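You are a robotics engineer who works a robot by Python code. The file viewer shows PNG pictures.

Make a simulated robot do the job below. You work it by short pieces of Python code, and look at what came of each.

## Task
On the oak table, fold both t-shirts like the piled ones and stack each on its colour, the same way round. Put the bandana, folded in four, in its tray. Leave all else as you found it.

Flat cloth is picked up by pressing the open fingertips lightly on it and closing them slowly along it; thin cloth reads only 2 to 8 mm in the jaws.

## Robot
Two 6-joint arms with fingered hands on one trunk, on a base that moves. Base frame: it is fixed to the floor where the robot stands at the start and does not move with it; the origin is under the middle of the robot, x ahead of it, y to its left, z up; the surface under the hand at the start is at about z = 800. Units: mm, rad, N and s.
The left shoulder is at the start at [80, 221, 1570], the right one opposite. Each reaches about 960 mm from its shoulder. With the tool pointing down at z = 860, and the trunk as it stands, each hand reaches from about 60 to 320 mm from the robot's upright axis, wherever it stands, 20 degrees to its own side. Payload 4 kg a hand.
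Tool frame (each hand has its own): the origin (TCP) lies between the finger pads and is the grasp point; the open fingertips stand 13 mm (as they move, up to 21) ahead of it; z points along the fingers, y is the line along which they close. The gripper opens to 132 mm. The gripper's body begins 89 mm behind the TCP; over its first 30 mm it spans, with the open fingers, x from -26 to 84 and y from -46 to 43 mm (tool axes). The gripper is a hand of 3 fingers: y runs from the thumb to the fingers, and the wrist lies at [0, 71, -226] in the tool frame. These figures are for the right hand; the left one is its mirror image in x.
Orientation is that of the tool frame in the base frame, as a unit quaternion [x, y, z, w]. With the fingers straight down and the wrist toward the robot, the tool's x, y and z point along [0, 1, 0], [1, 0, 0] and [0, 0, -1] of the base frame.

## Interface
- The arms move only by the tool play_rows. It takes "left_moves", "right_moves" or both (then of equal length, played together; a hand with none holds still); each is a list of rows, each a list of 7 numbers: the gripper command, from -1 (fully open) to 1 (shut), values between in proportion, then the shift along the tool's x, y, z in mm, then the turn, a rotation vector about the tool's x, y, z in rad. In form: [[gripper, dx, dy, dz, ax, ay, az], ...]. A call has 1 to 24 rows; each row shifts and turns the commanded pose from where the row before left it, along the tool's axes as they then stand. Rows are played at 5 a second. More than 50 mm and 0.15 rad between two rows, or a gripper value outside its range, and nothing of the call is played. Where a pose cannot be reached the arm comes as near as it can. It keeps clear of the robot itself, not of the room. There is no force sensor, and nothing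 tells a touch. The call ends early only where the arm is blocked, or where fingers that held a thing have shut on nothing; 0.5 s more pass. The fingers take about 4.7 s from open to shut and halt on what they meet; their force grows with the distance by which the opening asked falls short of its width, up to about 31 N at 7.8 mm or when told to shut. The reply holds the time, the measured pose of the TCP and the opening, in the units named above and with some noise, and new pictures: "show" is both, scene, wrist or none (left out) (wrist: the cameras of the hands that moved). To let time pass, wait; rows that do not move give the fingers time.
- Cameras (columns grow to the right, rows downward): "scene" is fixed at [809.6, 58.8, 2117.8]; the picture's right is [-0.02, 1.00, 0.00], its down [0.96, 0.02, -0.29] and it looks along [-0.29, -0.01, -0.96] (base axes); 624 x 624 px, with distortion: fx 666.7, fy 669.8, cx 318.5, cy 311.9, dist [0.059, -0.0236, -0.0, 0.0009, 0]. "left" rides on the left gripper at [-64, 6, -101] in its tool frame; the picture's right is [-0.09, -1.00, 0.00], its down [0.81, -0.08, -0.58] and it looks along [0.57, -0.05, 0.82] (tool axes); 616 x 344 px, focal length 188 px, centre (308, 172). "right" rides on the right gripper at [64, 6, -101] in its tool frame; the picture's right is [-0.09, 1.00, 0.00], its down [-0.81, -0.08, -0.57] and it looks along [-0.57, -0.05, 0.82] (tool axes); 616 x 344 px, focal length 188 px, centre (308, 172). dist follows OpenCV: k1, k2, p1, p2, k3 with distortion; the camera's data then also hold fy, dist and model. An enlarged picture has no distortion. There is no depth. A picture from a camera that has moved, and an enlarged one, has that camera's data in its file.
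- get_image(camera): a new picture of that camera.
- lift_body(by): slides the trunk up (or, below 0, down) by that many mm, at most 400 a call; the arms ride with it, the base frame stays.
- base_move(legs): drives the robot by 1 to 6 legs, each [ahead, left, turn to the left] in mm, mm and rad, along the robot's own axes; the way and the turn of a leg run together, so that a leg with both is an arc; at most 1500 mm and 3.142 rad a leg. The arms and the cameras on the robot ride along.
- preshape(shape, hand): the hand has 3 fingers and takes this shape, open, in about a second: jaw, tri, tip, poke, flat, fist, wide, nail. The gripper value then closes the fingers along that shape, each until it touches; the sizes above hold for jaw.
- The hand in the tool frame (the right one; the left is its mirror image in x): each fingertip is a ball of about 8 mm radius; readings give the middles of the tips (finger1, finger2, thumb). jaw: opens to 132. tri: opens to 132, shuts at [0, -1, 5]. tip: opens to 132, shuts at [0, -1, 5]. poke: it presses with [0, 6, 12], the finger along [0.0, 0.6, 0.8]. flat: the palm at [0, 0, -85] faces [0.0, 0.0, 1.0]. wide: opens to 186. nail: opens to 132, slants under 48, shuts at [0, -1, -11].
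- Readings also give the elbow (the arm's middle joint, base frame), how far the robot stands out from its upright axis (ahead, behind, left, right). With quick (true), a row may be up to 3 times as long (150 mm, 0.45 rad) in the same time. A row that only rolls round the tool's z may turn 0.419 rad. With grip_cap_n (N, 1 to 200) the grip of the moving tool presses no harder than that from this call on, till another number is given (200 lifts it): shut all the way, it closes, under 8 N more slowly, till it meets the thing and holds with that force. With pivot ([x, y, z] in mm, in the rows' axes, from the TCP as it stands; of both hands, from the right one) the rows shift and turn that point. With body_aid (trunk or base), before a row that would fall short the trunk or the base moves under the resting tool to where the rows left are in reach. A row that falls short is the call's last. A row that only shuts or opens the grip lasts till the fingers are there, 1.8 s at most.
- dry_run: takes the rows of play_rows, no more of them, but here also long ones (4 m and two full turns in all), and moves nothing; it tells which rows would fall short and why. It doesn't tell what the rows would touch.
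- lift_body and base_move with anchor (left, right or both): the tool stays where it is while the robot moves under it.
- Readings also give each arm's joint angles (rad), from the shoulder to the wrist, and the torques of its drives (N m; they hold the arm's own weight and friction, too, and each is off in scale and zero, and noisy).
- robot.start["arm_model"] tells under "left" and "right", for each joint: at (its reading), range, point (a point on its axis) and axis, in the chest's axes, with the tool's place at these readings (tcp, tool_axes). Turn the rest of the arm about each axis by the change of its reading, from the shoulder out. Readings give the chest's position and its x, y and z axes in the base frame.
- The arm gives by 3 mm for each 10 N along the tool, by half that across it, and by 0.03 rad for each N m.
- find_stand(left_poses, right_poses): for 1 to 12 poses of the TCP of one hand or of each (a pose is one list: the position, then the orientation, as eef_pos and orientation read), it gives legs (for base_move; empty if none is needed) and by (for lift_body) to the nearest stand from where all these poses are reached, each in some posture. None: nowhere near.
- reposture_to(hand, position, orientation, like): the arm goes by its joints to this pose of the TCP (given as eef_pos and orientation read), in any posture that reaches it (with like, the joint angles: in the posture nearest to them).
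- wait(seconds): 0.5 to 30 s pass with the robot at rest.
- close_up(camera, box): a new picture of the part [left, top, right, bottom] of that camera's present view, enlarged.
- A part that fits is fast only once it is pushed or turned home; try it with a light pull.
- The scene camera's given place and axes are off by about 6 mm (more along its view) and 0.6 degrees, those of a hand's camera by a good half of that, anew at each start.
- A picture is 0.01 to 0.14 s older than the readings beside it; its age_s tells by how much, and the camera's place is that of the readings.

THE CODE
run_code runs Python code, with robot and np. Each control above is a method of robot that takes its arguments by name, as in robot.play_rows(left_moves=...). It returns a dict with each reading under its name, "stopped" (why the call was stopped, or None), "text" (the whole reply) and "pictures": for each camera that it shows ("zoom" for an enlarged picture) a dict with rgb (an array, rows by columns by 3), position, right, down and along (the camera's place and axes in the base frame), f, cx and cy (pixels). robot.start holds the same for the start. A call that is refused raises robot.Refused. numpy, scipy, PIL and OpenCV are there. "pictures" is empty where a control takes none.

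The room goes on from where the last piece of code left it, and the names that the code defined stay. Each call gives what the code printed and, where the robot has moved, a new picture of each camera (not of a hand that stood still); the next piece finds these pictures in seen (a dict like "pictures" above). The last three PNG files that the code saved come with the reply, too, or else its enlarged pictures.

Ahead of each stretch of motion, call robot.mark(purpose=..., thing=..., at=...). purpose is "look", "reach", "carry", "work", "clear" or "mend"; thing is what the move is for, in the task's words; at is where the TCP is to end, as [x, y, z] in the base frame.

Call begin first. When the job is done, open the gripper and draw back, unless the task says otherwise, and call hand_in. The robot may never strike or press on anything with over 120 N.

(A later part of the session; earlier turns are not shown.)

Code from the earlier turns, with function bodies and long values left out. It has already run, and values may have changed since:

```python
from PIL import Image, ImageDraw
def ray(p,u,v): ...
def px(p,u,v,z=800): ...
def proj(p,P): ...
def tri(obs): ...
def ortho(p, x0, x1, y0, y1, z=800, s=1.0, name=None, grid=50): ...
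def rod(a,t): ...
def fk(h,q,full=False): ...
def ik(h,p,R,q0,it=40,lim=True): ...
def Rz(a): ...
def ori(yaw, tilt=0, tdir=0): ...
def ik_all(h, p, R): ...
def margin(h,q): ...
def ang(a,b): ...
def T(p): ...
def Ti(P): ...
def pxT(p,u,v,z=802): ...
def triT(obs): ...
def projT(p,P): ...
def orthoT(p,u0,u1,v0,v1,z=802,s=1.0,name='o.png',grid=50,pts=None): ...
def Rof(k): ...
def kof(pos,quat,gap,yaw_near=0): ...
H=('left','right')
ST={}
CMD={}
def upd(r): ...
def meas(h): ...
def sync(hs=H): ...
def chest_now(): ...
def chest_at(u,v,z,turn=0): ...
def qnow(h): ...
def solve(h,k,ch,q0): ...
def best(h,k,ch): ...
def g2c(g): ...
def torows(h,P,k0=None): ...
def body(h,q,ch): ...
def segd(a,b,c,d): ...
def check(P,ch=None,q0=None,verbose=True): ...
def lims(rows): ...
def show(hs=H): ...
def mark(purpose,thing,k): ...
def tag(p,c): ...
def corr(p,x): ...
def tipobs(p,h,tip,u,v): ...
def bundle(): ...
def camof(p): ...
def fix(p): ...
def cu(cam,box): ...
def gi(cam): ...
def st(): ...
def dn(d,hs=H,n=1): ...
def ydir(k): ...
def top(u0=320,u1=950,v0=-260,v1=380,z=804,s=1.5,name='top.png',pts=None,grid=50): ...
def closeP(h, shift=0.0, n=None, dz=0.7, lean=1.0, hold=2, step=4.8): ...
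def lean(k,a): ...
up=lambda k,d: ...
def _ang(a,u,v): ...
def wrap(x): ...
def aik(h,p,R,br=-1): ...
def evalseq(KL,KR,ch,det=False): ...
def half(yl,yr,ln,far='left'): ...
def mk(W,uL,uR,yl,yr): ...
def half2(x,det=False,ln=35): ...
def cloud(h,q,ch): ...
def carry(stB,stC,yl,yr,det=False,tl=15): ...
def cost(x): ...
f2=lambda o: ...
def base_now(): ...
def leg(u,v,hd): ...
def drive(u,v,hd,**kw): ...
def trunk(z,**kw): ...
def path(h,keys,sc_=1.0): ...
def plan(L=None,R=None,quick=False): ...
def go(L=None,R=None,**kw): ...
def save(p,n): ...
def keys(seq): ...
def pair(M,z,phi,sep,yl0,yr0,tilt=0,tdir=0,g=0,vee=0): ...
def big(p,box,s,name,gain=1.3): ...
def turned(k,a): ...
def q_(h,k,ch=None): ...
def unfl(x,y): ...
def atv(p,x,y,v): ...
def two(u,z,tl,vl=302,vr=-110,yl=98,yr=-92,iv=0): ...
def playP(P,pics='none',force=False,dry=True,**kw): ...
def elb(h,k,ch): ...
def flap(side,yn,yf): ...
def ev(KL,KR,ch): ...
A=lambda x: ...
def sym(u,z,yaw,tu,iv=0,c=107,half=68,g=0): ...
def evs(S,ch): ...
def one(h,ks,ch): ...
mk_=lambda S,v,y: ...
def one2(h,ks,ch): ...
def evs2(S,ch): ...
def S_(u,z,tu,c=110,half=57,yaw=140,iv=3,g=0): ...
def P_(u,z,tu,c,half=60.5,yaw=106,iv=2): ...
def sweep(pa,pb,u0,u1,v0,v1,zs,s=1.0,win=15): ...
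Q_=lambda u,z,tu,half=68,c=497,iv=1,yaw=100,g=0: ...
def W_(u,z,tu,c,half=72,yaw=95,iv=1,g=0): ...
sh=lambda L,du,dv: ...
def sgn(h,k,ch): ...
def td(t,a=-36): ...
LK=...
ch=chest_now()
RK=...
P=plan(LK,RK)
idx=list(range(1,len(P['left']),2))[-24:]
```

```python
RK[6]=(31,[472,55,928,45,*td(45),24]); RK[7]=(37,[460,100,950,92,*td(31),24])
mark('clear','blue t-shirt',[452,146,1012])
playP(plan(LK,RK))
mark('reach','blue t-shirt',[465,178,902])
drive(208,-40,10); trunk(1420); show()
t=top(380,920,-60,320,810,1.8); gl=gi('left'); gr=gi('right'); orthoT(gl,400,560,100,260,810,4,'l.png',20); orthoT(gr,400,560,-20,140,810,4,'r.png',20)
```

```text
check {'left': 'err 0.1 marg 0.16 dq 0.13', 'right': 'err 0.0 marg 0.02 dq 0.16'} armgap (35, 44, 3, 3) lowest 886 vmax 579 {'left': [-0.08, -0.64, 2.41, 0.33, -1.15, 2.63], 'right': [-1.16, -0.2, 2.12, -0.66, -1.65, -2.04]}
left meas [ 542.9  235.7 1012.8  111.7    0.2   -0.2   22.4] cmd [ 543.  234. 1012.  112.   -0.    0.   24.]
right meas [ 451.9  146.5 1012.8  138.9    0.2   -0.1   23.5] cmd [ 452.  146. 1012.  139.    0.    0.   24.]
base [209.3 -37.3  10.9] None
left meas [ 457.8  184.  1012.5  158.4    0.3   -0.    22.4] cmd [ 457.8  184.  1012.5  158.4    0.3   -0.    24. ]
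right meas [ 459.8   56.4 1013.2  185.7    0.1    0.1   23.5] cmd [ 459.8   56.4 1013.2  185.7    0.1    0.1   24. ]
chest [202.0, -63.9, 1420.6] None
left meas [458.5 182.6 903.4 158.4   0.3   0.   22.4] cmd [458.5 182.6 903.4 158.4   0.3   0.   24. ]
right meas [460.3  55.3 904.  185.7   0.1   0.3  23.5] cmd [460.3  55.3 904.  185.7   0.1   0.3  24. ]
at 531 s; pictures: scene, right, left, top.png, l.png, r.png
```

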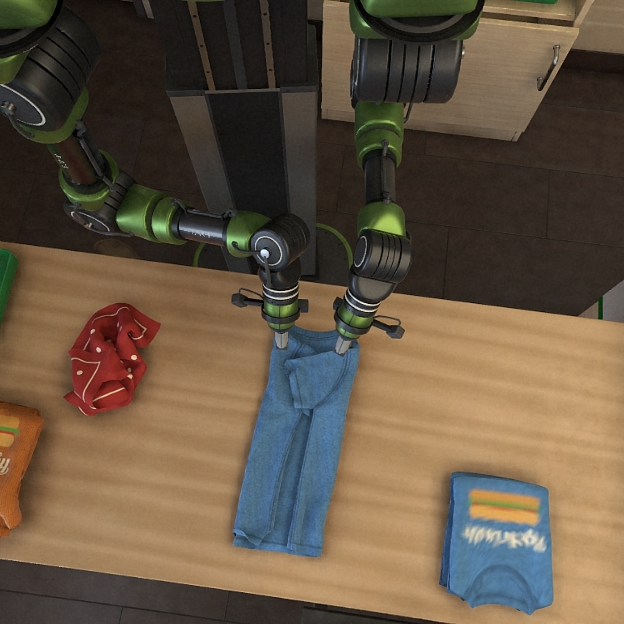

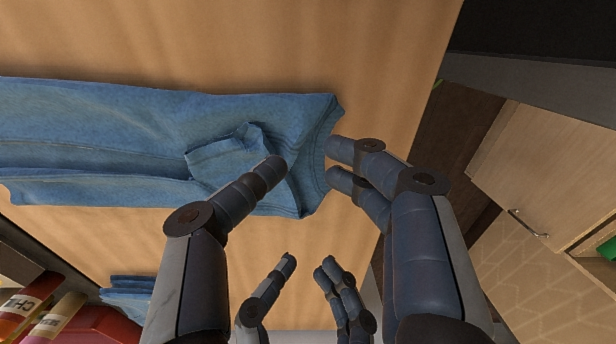

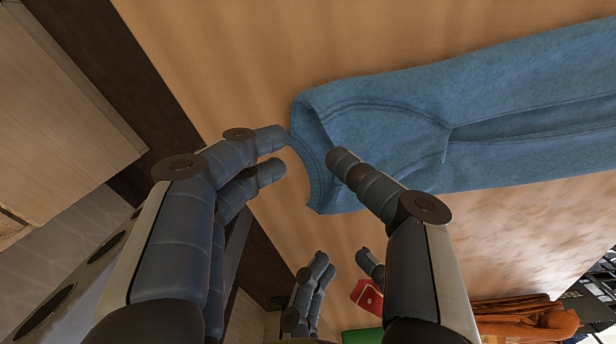

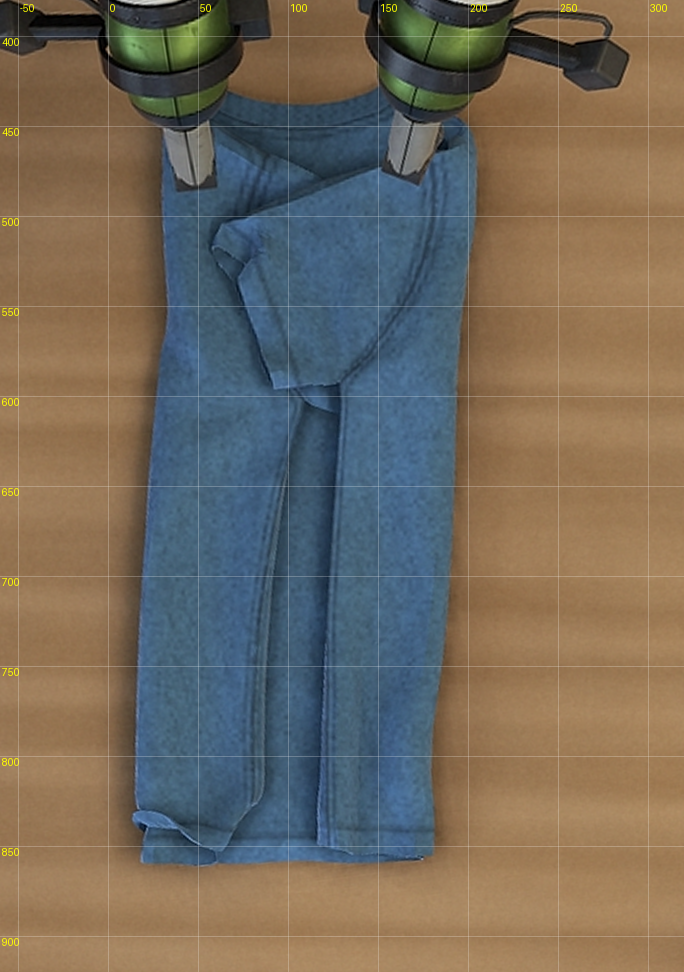

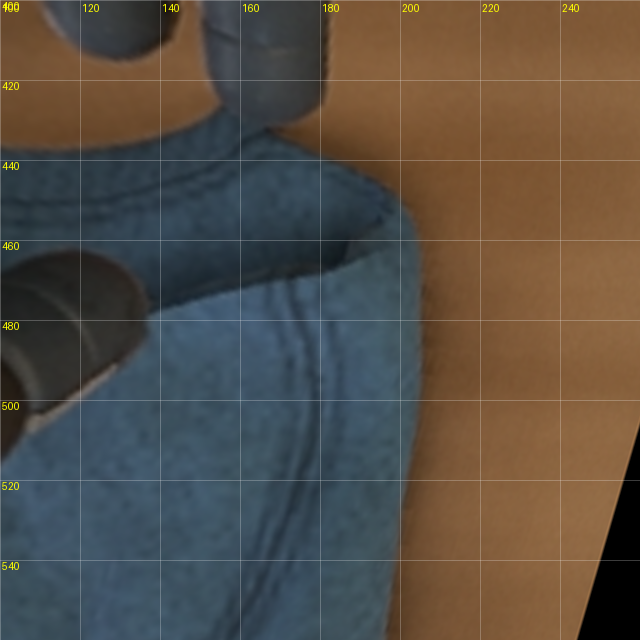

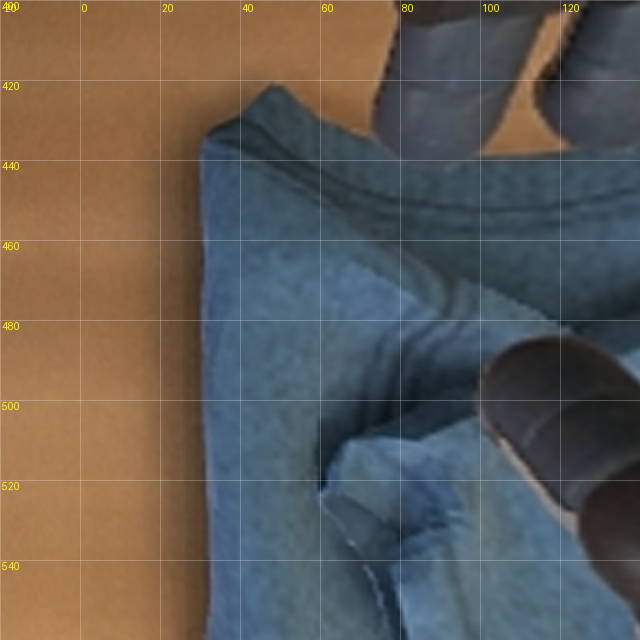

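```python
kl=lean([468,179,815.6,160,0,0,22],0.5); kr=lean([461,52,815.6,181,0,0,22],0.5)
go(L=[(5,up(kl,32)),(7,up(kl,9)),(9,kl)],R=[(5,up(kr,32)),(7,up(kr,9)),(9,kr)]); st()
playP({h:closeP(h,-14,n=5,dz=-0.5,lean=0,hold=3) for h in H}); st()
d1=cu('left',[200,80,420,220]); d2=cu('right',[200,80,420,220])
```

```text
check {'left': 'err 0.1 marg 0.19 dq 0.04', 'right': 'err 0.1 marg 0.37 dq 0.04'} armgap (28, 4, 2, 2) lowest 895 vmax 269 {'left': [-0.12, -0.59, 2.14, 0.33, -0.93, 2.61], 'right': [-1.15, -0.21, 1.88, -0.66, -1.49, -1.82]}
left meas [468.3 178.7 817.3 160.1  -0.1  -0.1  21.4] cmd [468.  179.  815.6 160.   -0.5   0.2  22. ]
right meas [460.9  51.9 817.4 180.9  -0.5  -0.   23.1] cmd [461.   52.  815.6 181.   -0.5  -0.   22. ]
  left dz 1.7 z 817.3 gap 21.4 [[-11.3, 18.8, 5.1], [11.8, 18.7, 5.3], [0.1, -18.6, 4.6]] [0.16, -5.1, -0.32, 4.84, 0.17, -0.29, 0.1]
  right dz 1.8 z 817.4 gap 23.1 [[12.7, 19.1, 5.2], [-12.7, 18.7, 5.1], [-0.4, -19.1, 4.9]] [-3.56, 2.22, -3.17, 6.62, 0.2, -0.3, 0.11]
check {'left': 'err 0.0 marg 0.35 dq 0.02', 'right': 'err 0.0 marg 0.52 dq 0.02'} armgap (23, 4, 2, 2) lowest 894 vmax 266 {'left': [-0.15, -0.56, 2.12, 0.3, -0.93, 2.65], 'right': [-1.11, -0.2, 1.87, -0.66, -1.46, -1.86]}
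left meas [480.5 174.2 814.9 159.9  -0.3  -0.1  10.5] cmd [481.2 174.2 815.1 160.   -0.5   0.2   0. ]
right meas [475.1  52.3 814.7 181.   -0.6  -0.1  11.2] cmd [475.   52.2 815.1 181.   -0.5  -0.    0. ]
  left dz -0.2 z 814.9 gap 10.5 [[-12.1, 6.5, 2.6], [11.5, 7.3, 2.2], [-0.4, -4.7, 0.5]] [-0.06, -2.22, -0.28, 6.27, 0.06, 0.45, 0.03]
  right dz -0.4 z 814.7 gap 11.2 [[12.4, 7.2, 1.7], [-12.4, 8.1, 2.4], [-0.6, -4.0, -1.5]] [-2.52, 4.33, -1.66, 7.61, -0.13, -0.16, 0.13]
at 536 s; pictures: scene, right, left, 646_zoom.png, 647_zoom.png
```

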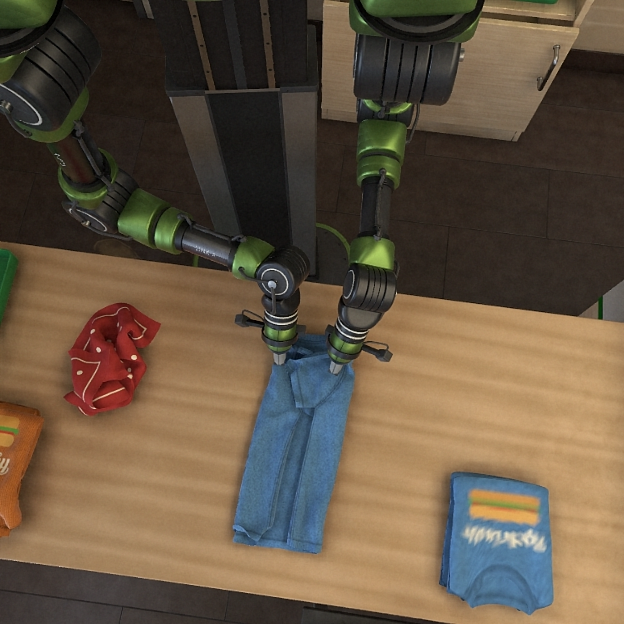

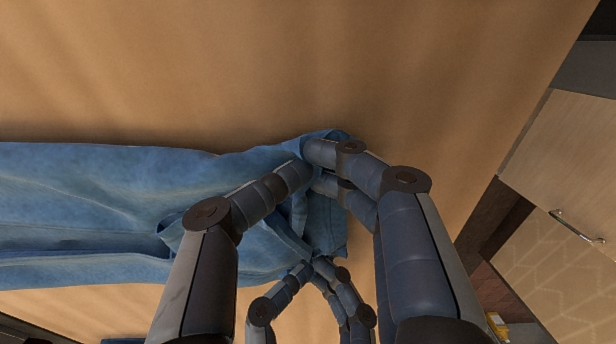

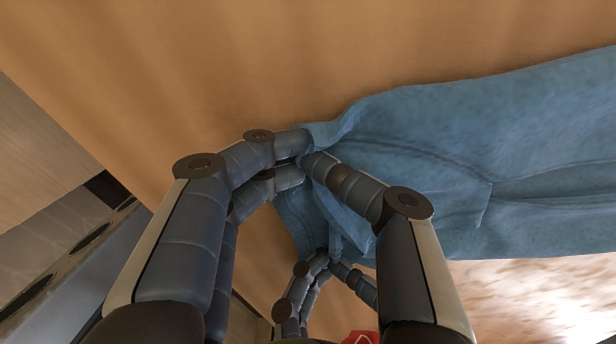

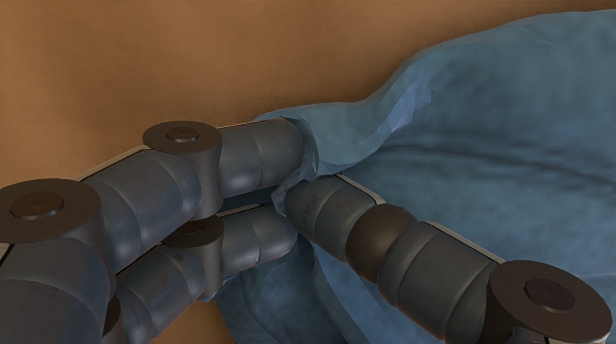

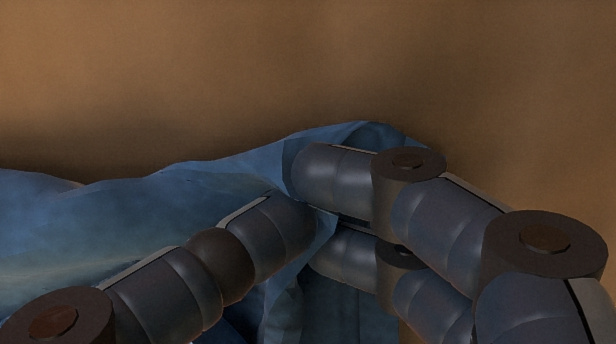

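```python
def K2(u,z,tu,c,half=61,du=2.5,g=0,yl=160,yr=181): return np.array([u+du,c+half,z,yl,tu,0,g],float),np.array([u-du,c-half,z,yr,tu,0,g],float)
mark('work','blue t-shirt',[747,100,843])
seq=[(3,K2(483,850,0,113)),(7,K2(514,903,-2,112)),(11,K2(572,940,-7,109)),(15,K2(640,944,-15,106)),(19,K2(700,912,-25,103)),(22,K2(732,872,-33,101)),(25,K2(745,845,-38,100))]
go(*keys(seq)); print(ST['left_finger_gap'],ST['right_finger_gap'])
t=top(560,920,-30,230,815,2.5); d1=save(cu('left',[130,20,500,300]),'z1.png'); d2=save(cu('right',[100,20,470,300]),'z2.png')
```

```text
check {'left': 'err 0.0 marg 0.11 dq 0.15', 'right': 'err 0.0 marg 0.30 dq 0.13'} armgap (23, 0, 2, 2) lowest 896 vmax 262 {'left': [-0.2, 0.66, 0.77, 0.22, -1.43, 2.85], 'right': [-0.32, 0.58, 0.91, -0.01, -1.46, -2.65]}
left meas [748.2 162.  843.8 160.  -38.   -0.1   9.9] cmd [747.5 161.  845.  160.  -38.    0.    0. ]
right meas [743.5  39.3 843.8 181.1 -37.9  -0.3  10.2] cmd [742.5  39.  845.  181.  -38.    0.    0. ]
9.9 10.2
at 544 s; pictures: scene, right, left, top.png, z1.png, z2.png
```

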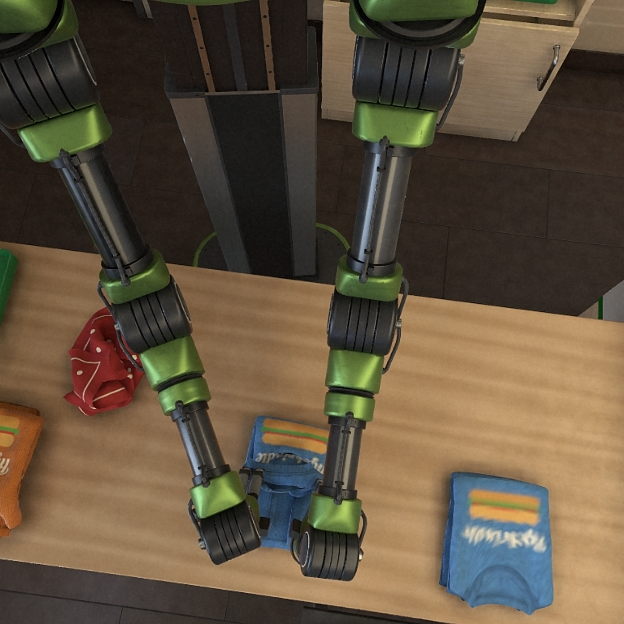

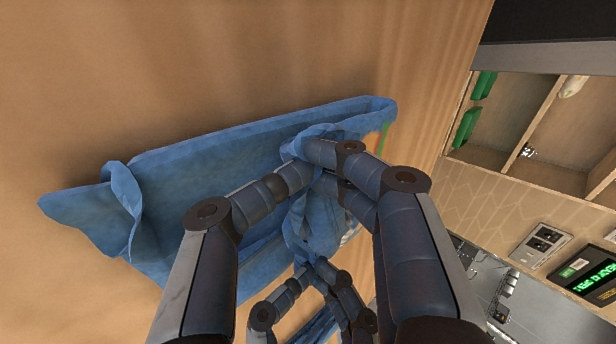

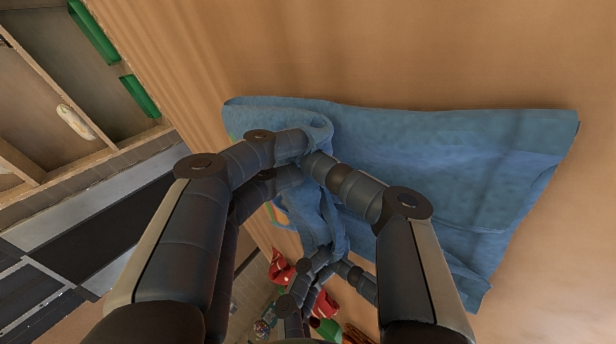

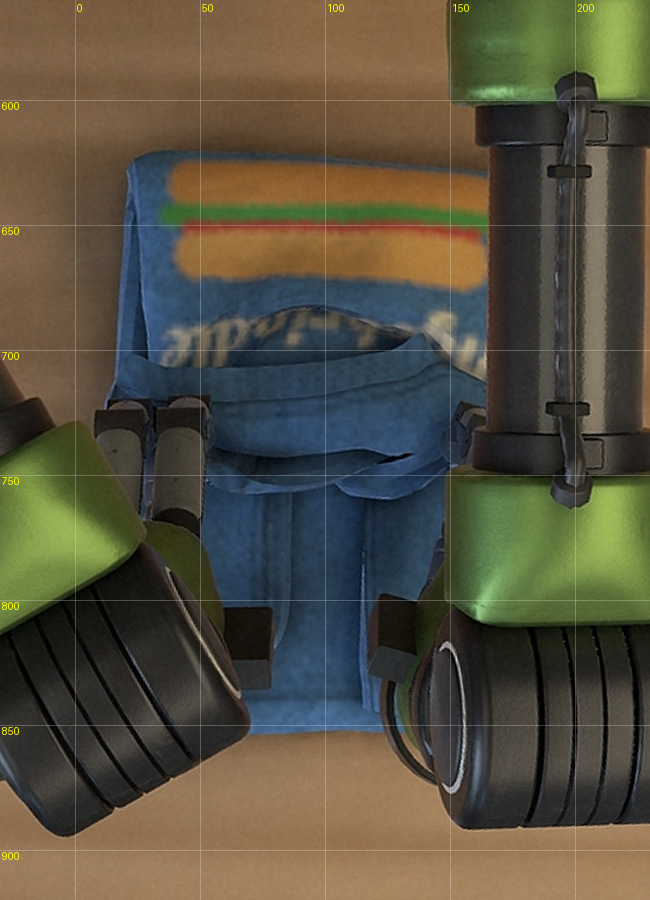

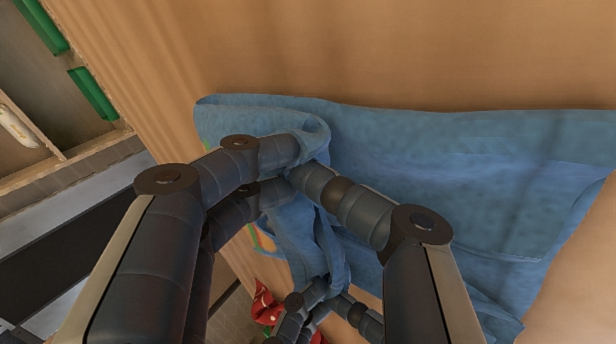

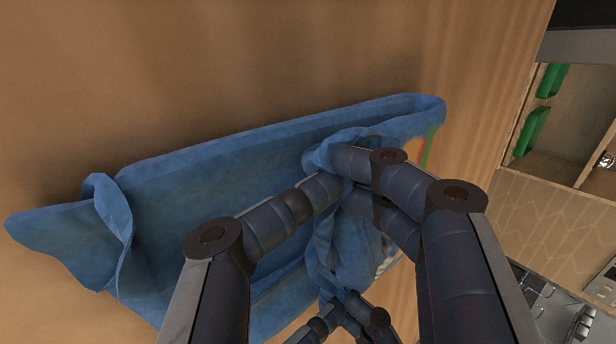

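```python
mark('clear','blue t-shirt',[838,98,885])
seq=[(4,K2(768,843,-38,99)),(8,K2(776,843,-30,99,g=16)),(12,K2(806,840,-13,98,half=62,g=20)),(16,K2(845,835,0,97,half=63,g=20)),(18,K2(862,842,4,96,half=63,g=22)),(21,K2(862,872,4,96,half=63,g=30)),(25,K2(836,885,0,96,half=62,g=40))]
go(*keys(seq))
t=top(600,920,-30,230,818,2.8); d1=save(cu('left',[130,20,500,300]),'z1.png'); d2=save(cu('right',[100,20,470,300]),'z2.png')
```

```text
check {'left': 'err 0.1 marg 0.16 dq 0.10', 'right': 'err 0.1 marg 0.34 dq 0.07'} armgap (24, 8, 2, 2) lowest 894 vmax 248 {'left': [-0.21, 0.41, 1.33, 0.24, -1.08, 2.77], 'right': [-0.37, 0.37, 1.38, -0.37, -1.16, -2.55]}
left meas [839.2 159.4 883.8 159.9   0.1  -0.3  37.1] cmd [838.5 158.  885.  160.    0.    0.   40. ]
right meas [834.   34.2 883.8 181.    0.1  -0.1  37.4] cmd [833.5  34.  885.  181.    0.    0.   40. ]
at 551 s; pictures: scene, right, left, top.png, z1.png, z2.png
```

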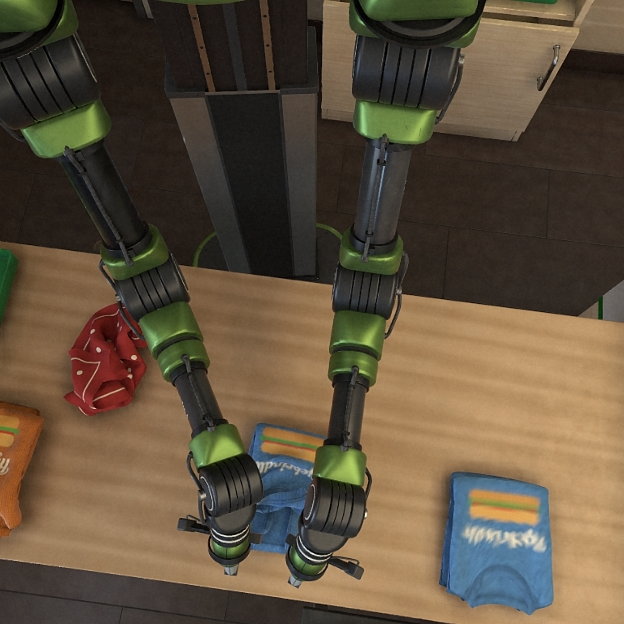

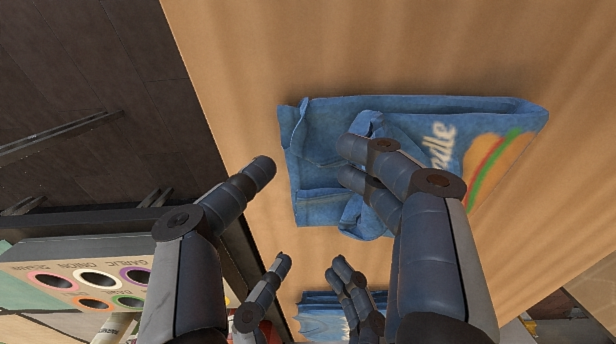

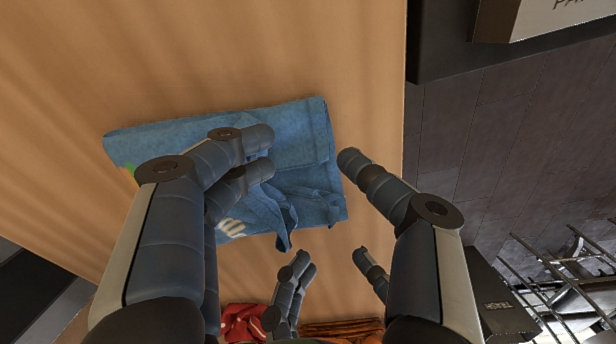

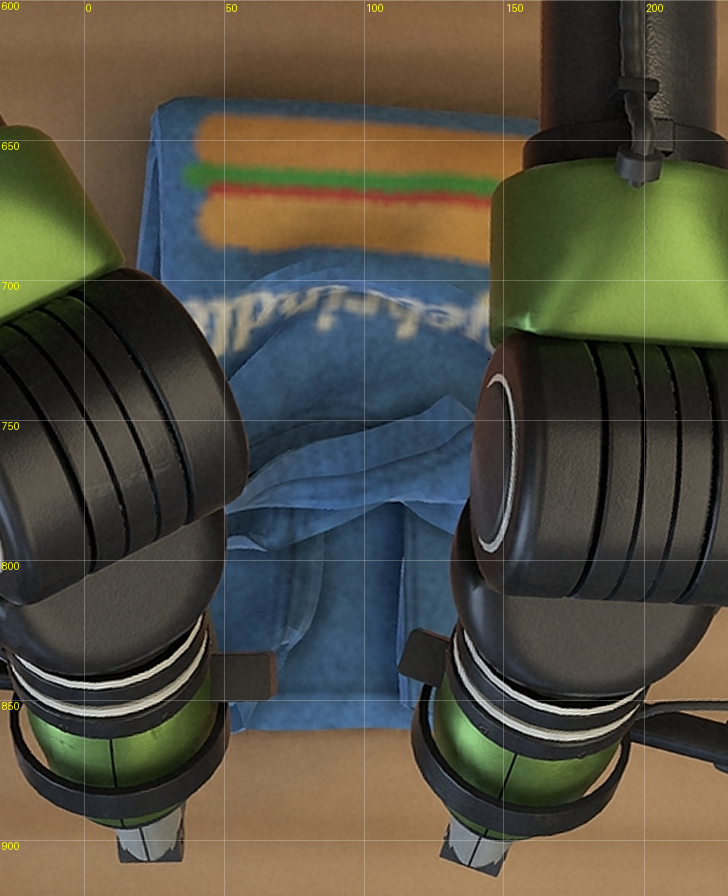

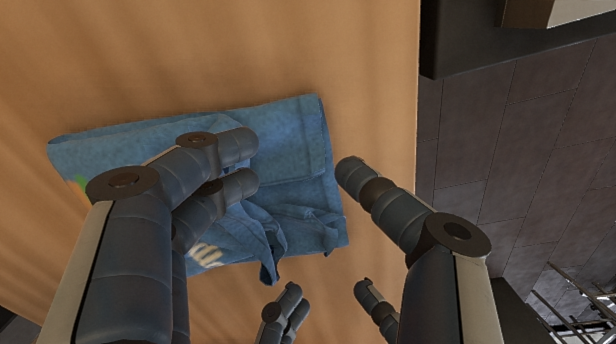

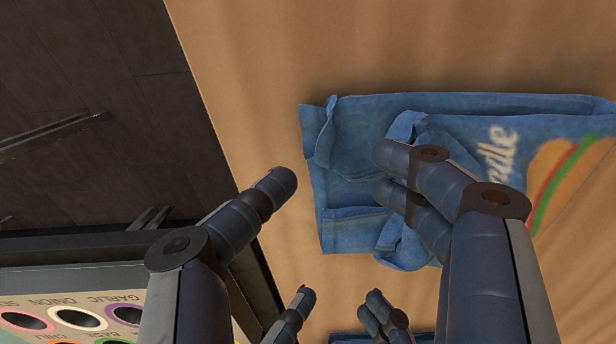

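```python
gl=cu('left',[130,90,350,260]); gr=cu('right',[270,85,490,250]); S1=cu('scene',[230,460,340,545])
orthoT(gr,700,880,0,210,826,3.2,'r.png',20); orthoT(gl,700,880,0,210,826,3.2,'l.png',20)
a=np.hstack([np.array(Image.open('r.png').convert('RGB')),np.array(Image.open('l.png').convert('RGB'))]); Image.fromarray(a).save('lr.png'); save(gl,'z1.png'); save(gr,'z2.png')
```

```text
at 551 s; pictures: lr.png, z1.png, z2.png
```

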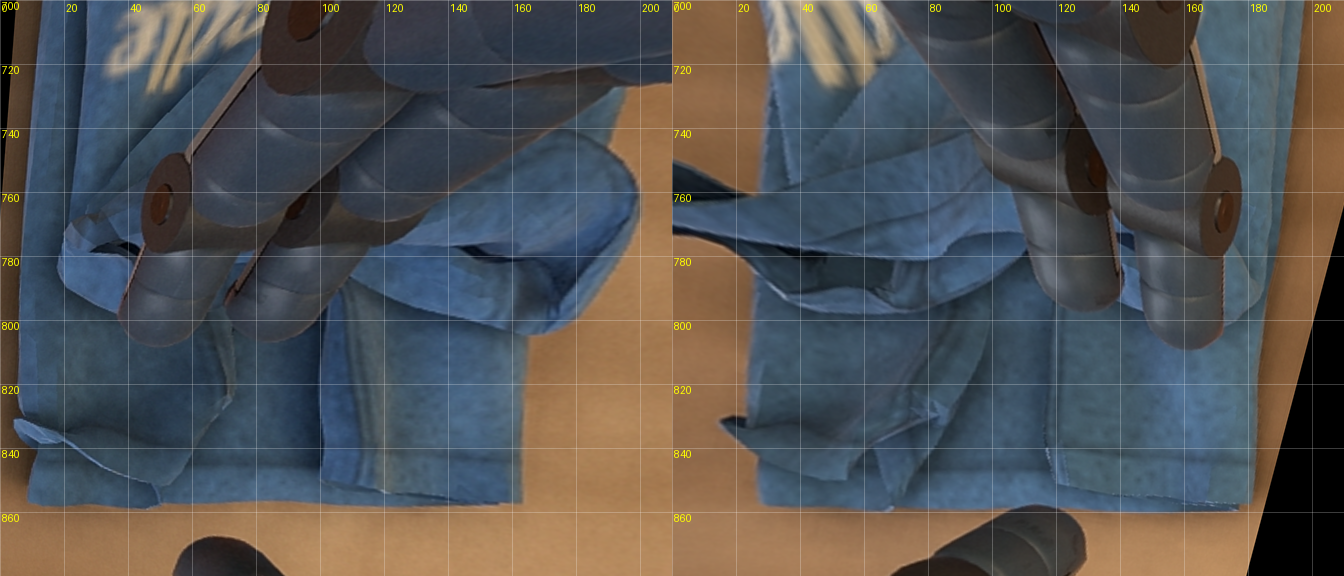

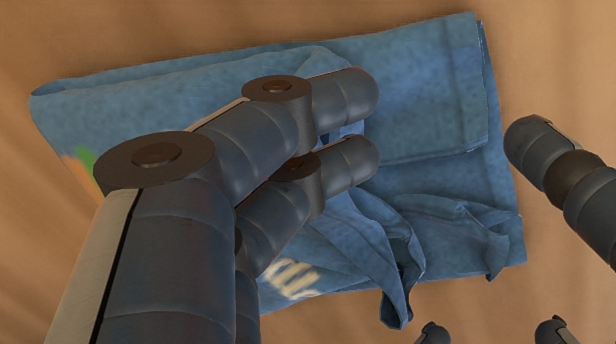

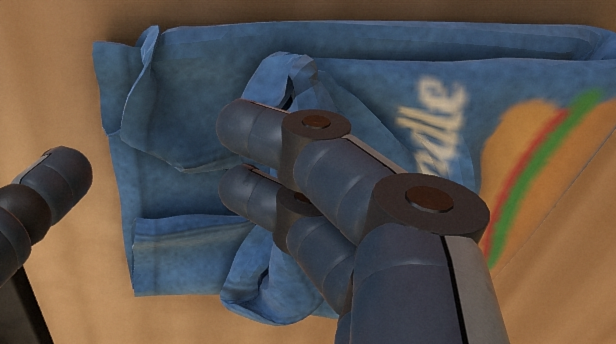

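```python
mark('mend','blue t-shirt',[862,98,828])
seq=[(6,K2(745,884,0,102,half=60,g=10)),(9,K2(716,856,0,103,half=60,g=0)),(12,K2(714,830,0,103,half=60)),(18,K2(780,829,0,100,half=60)),(24,K2(850,827,0,97,half=61)),(26,K2(866,836,0,96,half=61,g=6)),(29,K2(862,872,0,96,half=62,g=20)),(33,K2(836,888,0,96,half=62,g=38))]
go(*keys(seq))
t=top(600,920,-30,230,818,2.8); d1=save(cu('left',[130,70,380,260]),'z1.png'); d2=save(cu('right',[250,70,560,260]),'z2.png')
```

```text
check {'left': 'err 0.1 marg 0.21 dq 0.07', 'right': 'err 0.1 marg 0.44 dq 0.05'} armgap (22, 17, 2, 2) lowest 906 vmax 251 {'left': [-0.21, 0.41, 1.33, 0.24, -1.08, 2.77], 'right': [-0.37, 0.38, 1.38, -0.37, -1.16, -2.56]}
left meas [839.9 159.2 886.6 159.9  -0.   -0.2  36.7] cmd [838.5 158.  888.  160.    0.    0.   38. ]
right meas [834.3  33.9 886.3 181.    0.   -0.2  37.7] cmd [833.5  34.  888.  181.    0.    0.   38. ]
at 559 s; pictures: scene, top.png, z1.png, z2.png
```

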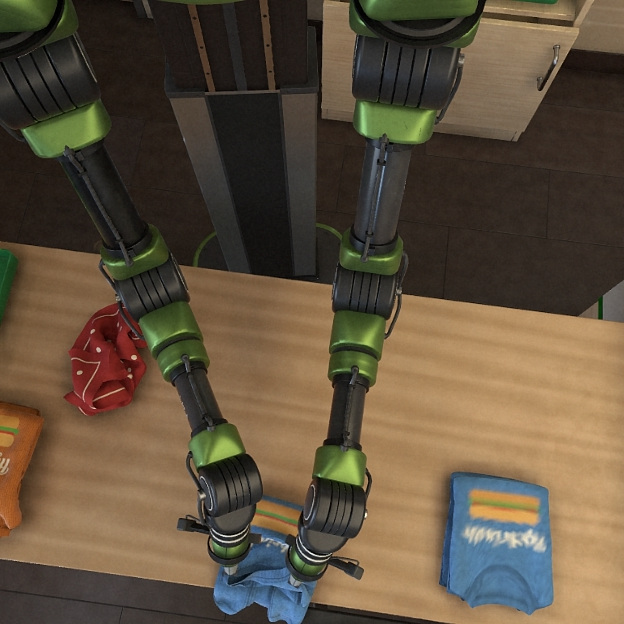

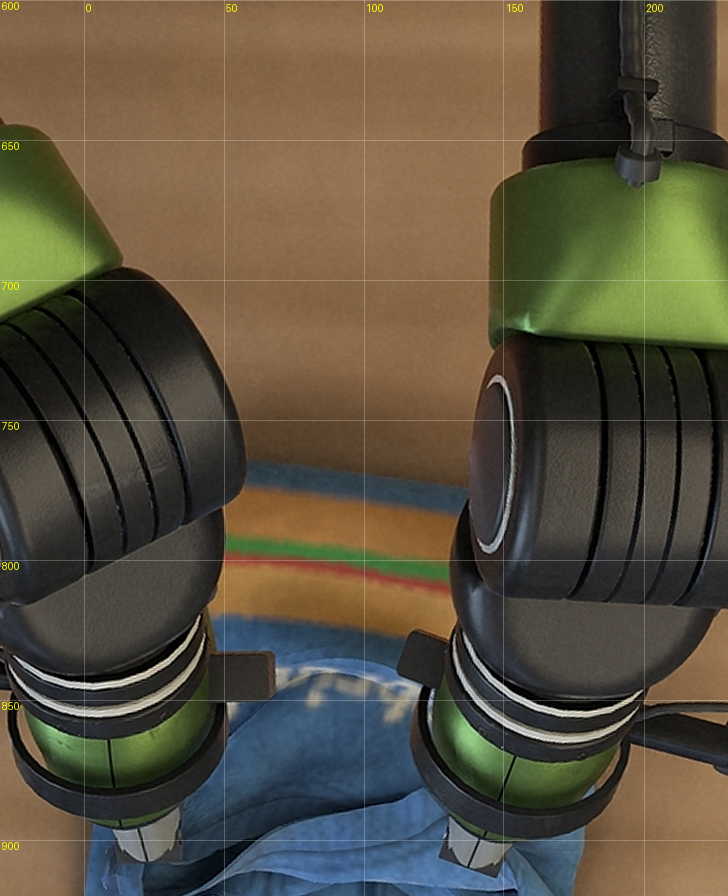

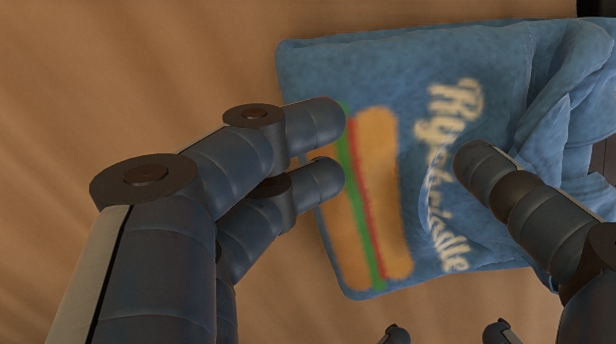

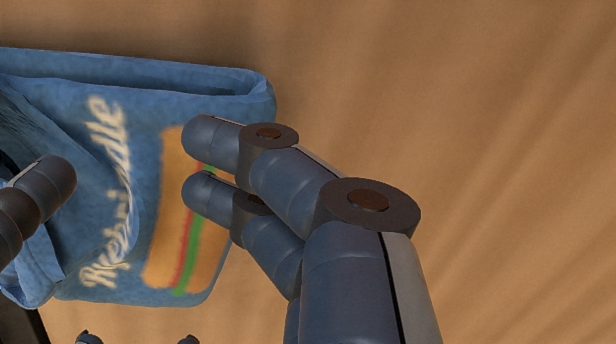

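```python
print('near L',pxT(d1,277,42,812),'far L',pxT(d1,560,16,812),'near R',pxT(d2,272,85,812),'far R',pxT(d2,5,46,806))
S1=save(cu('scene',[195,520,335,624]),'z3.png'); gl=gi('left'); gr=gi('right'); save(gl,'z1.png'); save(gr,'z2.png')
```

```text
near L [787.1 197.5 812. ] far L [920.  174.3 812. ] near R [760.3  31.1 812. ] far R [895.    3.1 806. ]
at 559 s; pictures: z3.png, z1.png, z2.png
```

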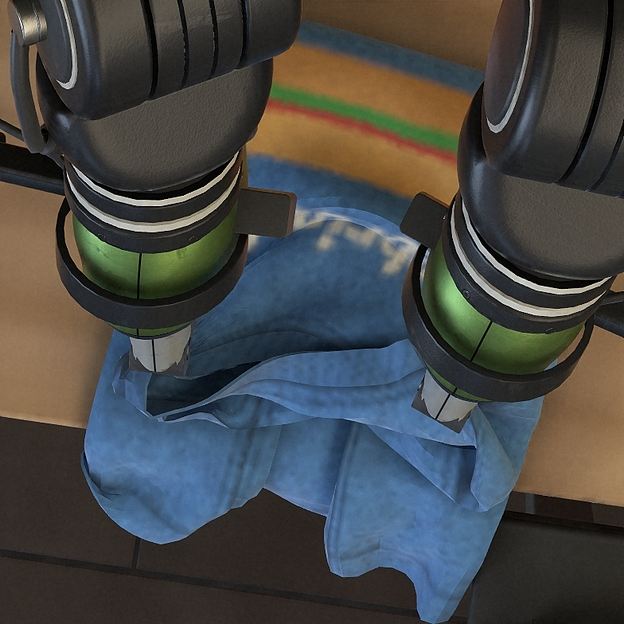

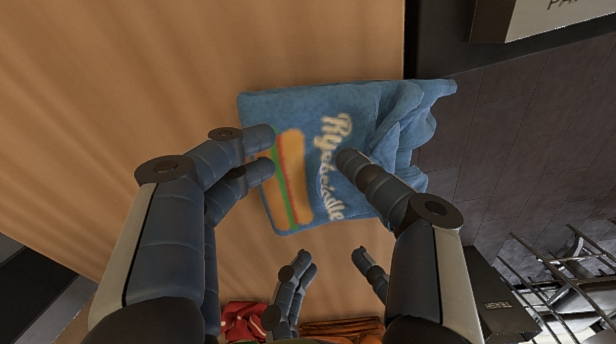

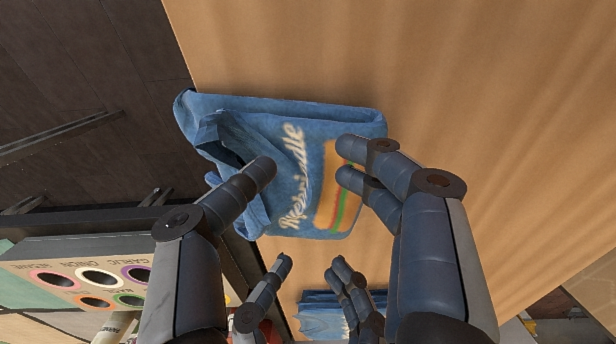

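```python
mark('mend','blue t-shirt',[630,108,821])
kl=np.array([830,168,820.6,152,0,0,30.]); kr=np.array([810,46,820.6,173,0,0,30.])
go(L=[(4,up(kl,30)),(6,up(kl,8)),(8,kl)],R=[(4,up(kr,30)),(6,up(kr,8)),(8,kr)]); st()
go(L=[(16,[632,170,820.6,160,0,0,30])],R=[(16,[632,46.5,820.6,181,0,0,30])]); st()
t=top(540,920,-30,230,818,2.5); d1=save(cu('left',[230,40,616,260]),'z1.png'); d2=save(cu('right',[0,40,380,260]),'z2.png')
```

```text
check {'left': 'err 0.1 marg 0.31 dq 0.08', 'right': 'err 0.1 marg 0.53 dq 0.08'} armgap (25, 0, 2, 2) lowest 900 vmax 263 {'left': [-0.17, 0.4, 1.15, 0.39, -0.96, 2.51], 'right': [-0.44, 0.36, 1.22, -0.52, -1.08, -2.27]}
left meas [831.1 169.5 823.2 152.1   0.5  -0.1  28.9] cmd [830.  168.  820.6 152.    0.    0.   30. ]
right meas [810.5  46.8 822.2 173.    0.    0.2  30.9] cmd [810.   46.  820.6 173.    0.    0.   30. ]
  left dz 2.6 z 823.2 gap 28.9 [[-11.2, 23.9, 4.8], [11.5, 22.4, 5.8], [0.0, -24.2, 3.1]] [0.04, 10.99, -0.25, 4.22, -0.05, 0.16, -0.05]
  right dz 1.6 z 822.2 gap 30.9 [[11.2, 21.8, 4.8], [-11.3, 23.3, 5.4], [1.2, -23.9, 3.7]] [-3.04, 13.61, -1.7, 6.8, 0.2, -0.33, 0.05]
check {'left': 'err 0.0 marg 0.28 dq 0.06', 'right': 'err 0.0 marg 0.73 dq 0.04'} armgap (25, 14, 2, 2) lowest 900 vmax 263 {'left': [-0.18, -0.16, 1.84, 0.26, -1.04, 2.73], 'right': [-0.7, -0.02, 1.71, -0.54, -1.24, -2.21]}
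left meas [635.1 170.9 823.4 159.9   0.3  -0.2  30.3] cmd [632.  170.  820.6 160.    0.    0.   30. ]
right meas [634.1  47.6 822.5 181.    0.1  -0.2  29.2] cmd [632.   46.5 820.6 181.    0.    0.   30. ]
  left dz 2.8 z 823.4 gap 30.3 [[-11.2, 23.9, 4.8], [12.2, 23.5, 4.8], [-0.2, -24.2, 4.3]] [-0.51, 0.46, -0.27, 3.63, -0.15, -0.75, 0.11]
  right dz 1.9 z 822.5 gap 29.2 [[11.7, 23.4, 4.9], [-11.3, 23.3, 5.4], [-0.5, -24.3, 4.3]] [-3.98, 3.59, -2.38, 6.22, 0.49, -0.91, 0.03]
at 565 s; pictures: scene, right, left, top.png, z1.png, z2.png
```

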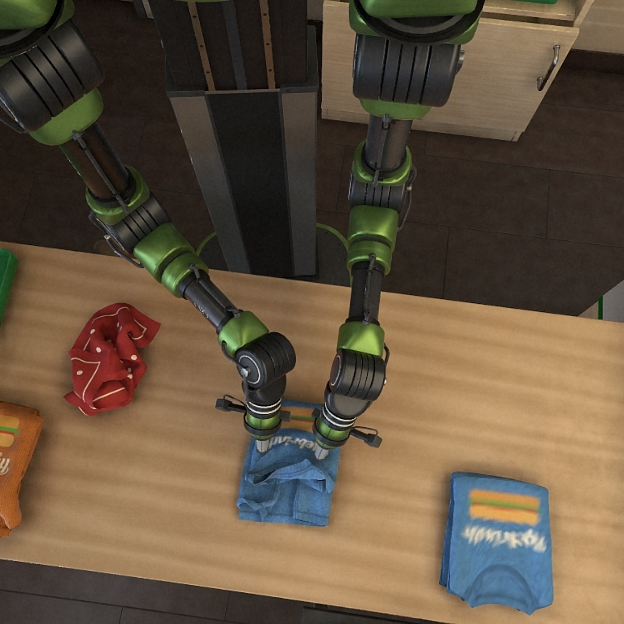

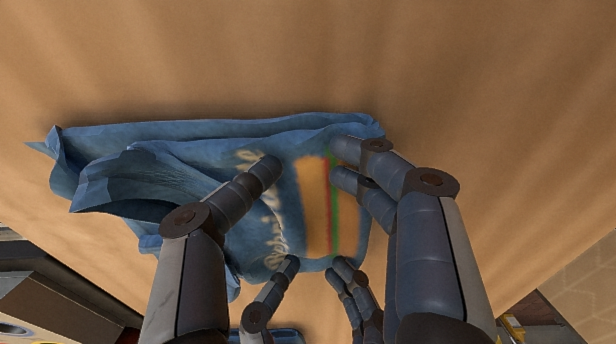

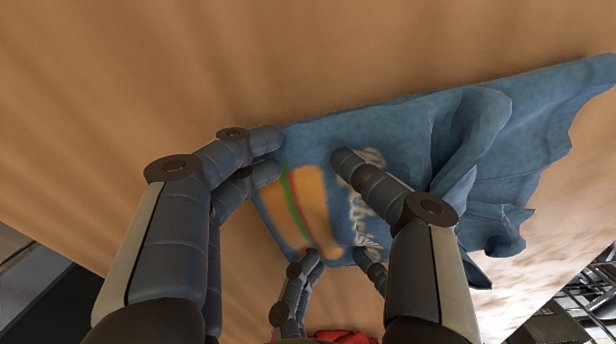

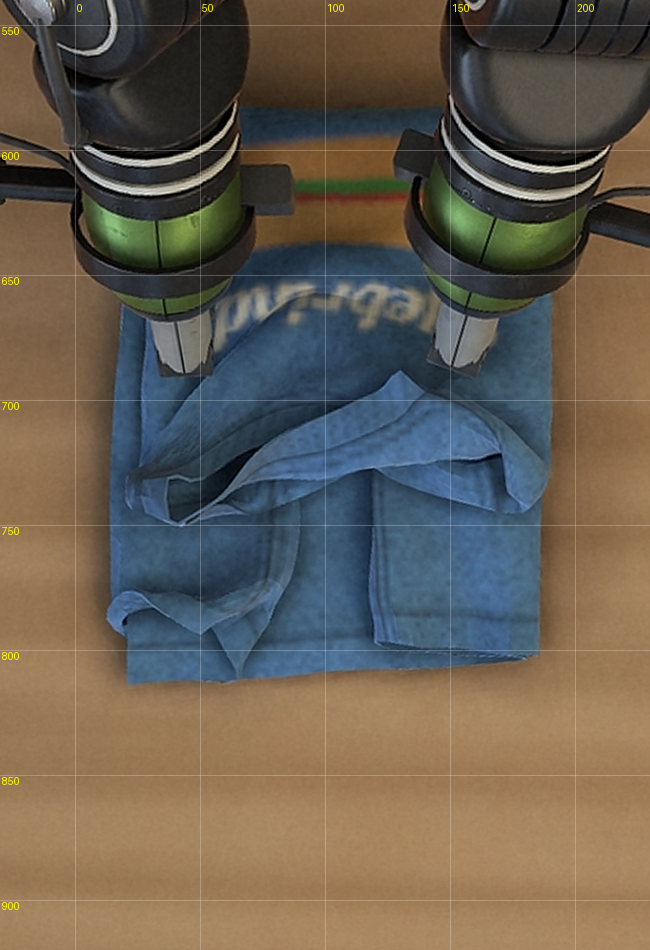

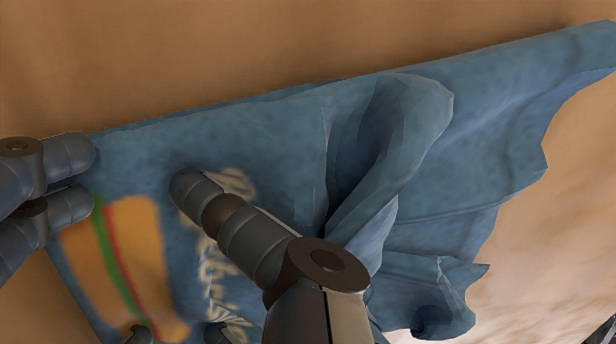

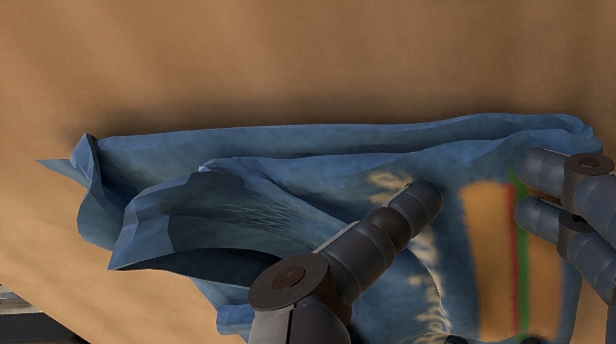

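```python
mark('mend','blue t-shirt',[800,40,824])
go(R=[(2,[634,46,829,181,0,0,28]),(7,[690,44,828,181,0,0,4]),(13,[750,42,827,181,0,0,0]),(19,[796,41,825,181,0,0,0]),(21,[800,41,821.5,181,0,0,0])]); st()
t=top(540,920,-30,230,818,2.5); d1=save(cu('left',[280,70,616,290]),'z1.png'); d2=save(cu('right',[180,40,560,260]),'z2.png')
```

```text
check {'right': 'err 0.1 marg 0.56 dq 0.03'} armgap (27, 0, 2, 2) lowest 901 vmax 259 {'right': [-0.42, 0.31, 1.28, -0.43, -1.03, -2.43]}
right meas [795.6  44.6 820.6 181.3  -0.5   0.3   6.8] cmd [800.   41.  821.5 181.    0.    0.    0. ]
  left dz 3.5 z 824.1 gap 30.9 [[-11.2, 23.9, 4.8], [12.2, 23.5, 4.8], [0.3, -27.9, 5.4]] [3.66, -3.42, -0.35, 1.85, -2.54, -2.65, -0.28]
  right dz -0.9 z 820.6 gap 6.8 [[11.5, 7.8, 3.7], [-12.5, 10.5, 4.4], [-0.3, -1.3, -2.3]] [8.62, 17.7, -1.94, 9.38, -3.45, 0.74, -0.96]
at 570 s; pictures: scene, right, top.png, z1.png, z2.png
```

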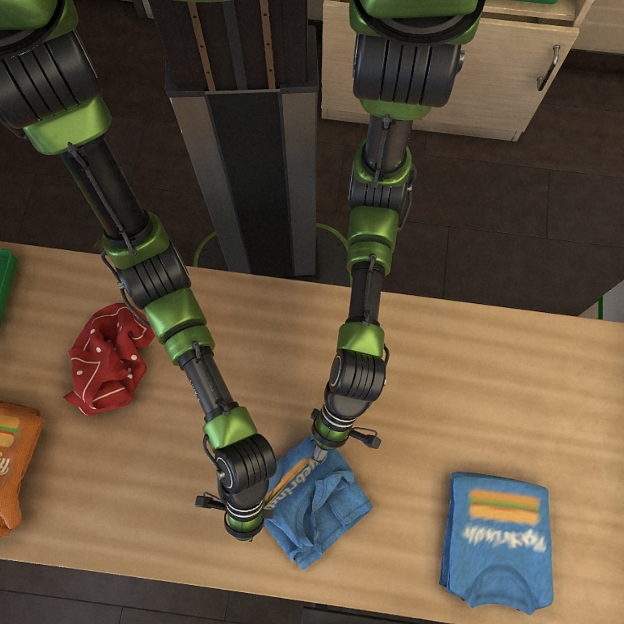

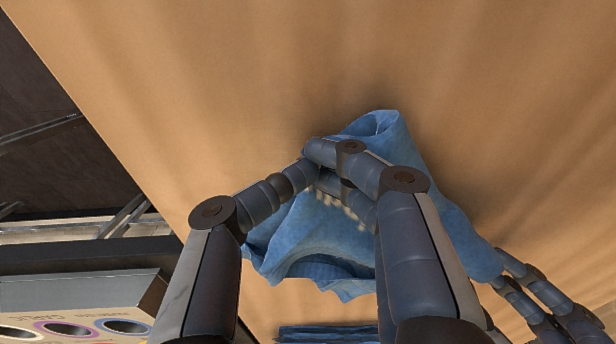

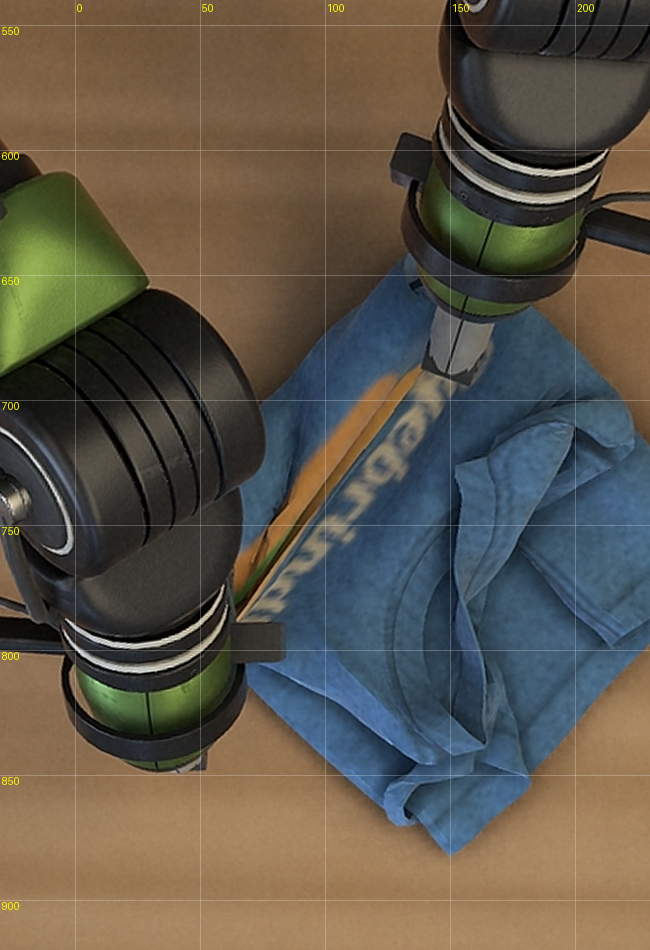

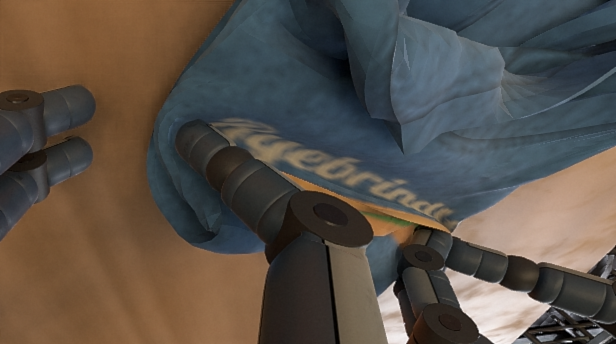

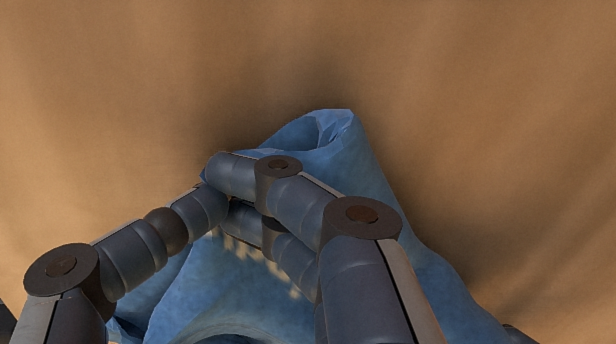

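```python
sync(); CMD['right'][6]=0; CMD['left'][6]=30
go(R=[(4,[779,59,823,181,0,0,0]),(7,[779,59,823,181,0,0,0])],L=[(3,[634,170,823,160,0,0,30]),(7,[645,172,858,160,0,0,22])]); st()
t=top(560,920,-10,290,818,2.5); gl=gi('left'); orthoT(gl,580,800,80,300,820,3,'l.png',20); gr=gi('right'); orthoT(gr,660,900,-20,220,820,3,'r.png',20)
```

```text
check {'left': 'err 0.0 marg 0.25 dq 0.04', 'right': 'err 0.1 marg 0.59 dq 0.02'} armgap (38, 6, 3, 2) lowest 901 vmax 260 {'left': [-0.17, -0.11, 1.91, 0.25, -1.14, 2.75], 'right': [-0.48, 0.29, 1.32, -0.46, -1.07, -2.38]}
left meas [640.1 174.7 853.5 160.4  -1.2   0.4  18.7] cmd [645. 172. 858. 160.   0.   0.  22.]
right meas [783.8  55.8 823.  180.6   0.3  -0.3   6.1] cmd [779.  59. 823. 181.   0.   0.   0.]
  left dz -4.5 z 853.5 gap 18.7 [[-12.1, 11.8, 2.9], [11.7, 12.9, 2.6], [0.2, -12.6, 0.7]] [-0.49, 6.31, -0.25, 7.49, 0.02, 0.35, 0.08]
  right dz 0.0 z 823.0 gap 6.1 [[11.5, 7.8, 3.7], [-11.3, 5.8, 3.4], [-0.3, -1.3, -2.3]] [-3.2, 13.91, -1.86, 9.36, -0.32, -0.15, 0.01]
at 573 s; pictures: scene, right, left, top.png, l.png, r.png
```

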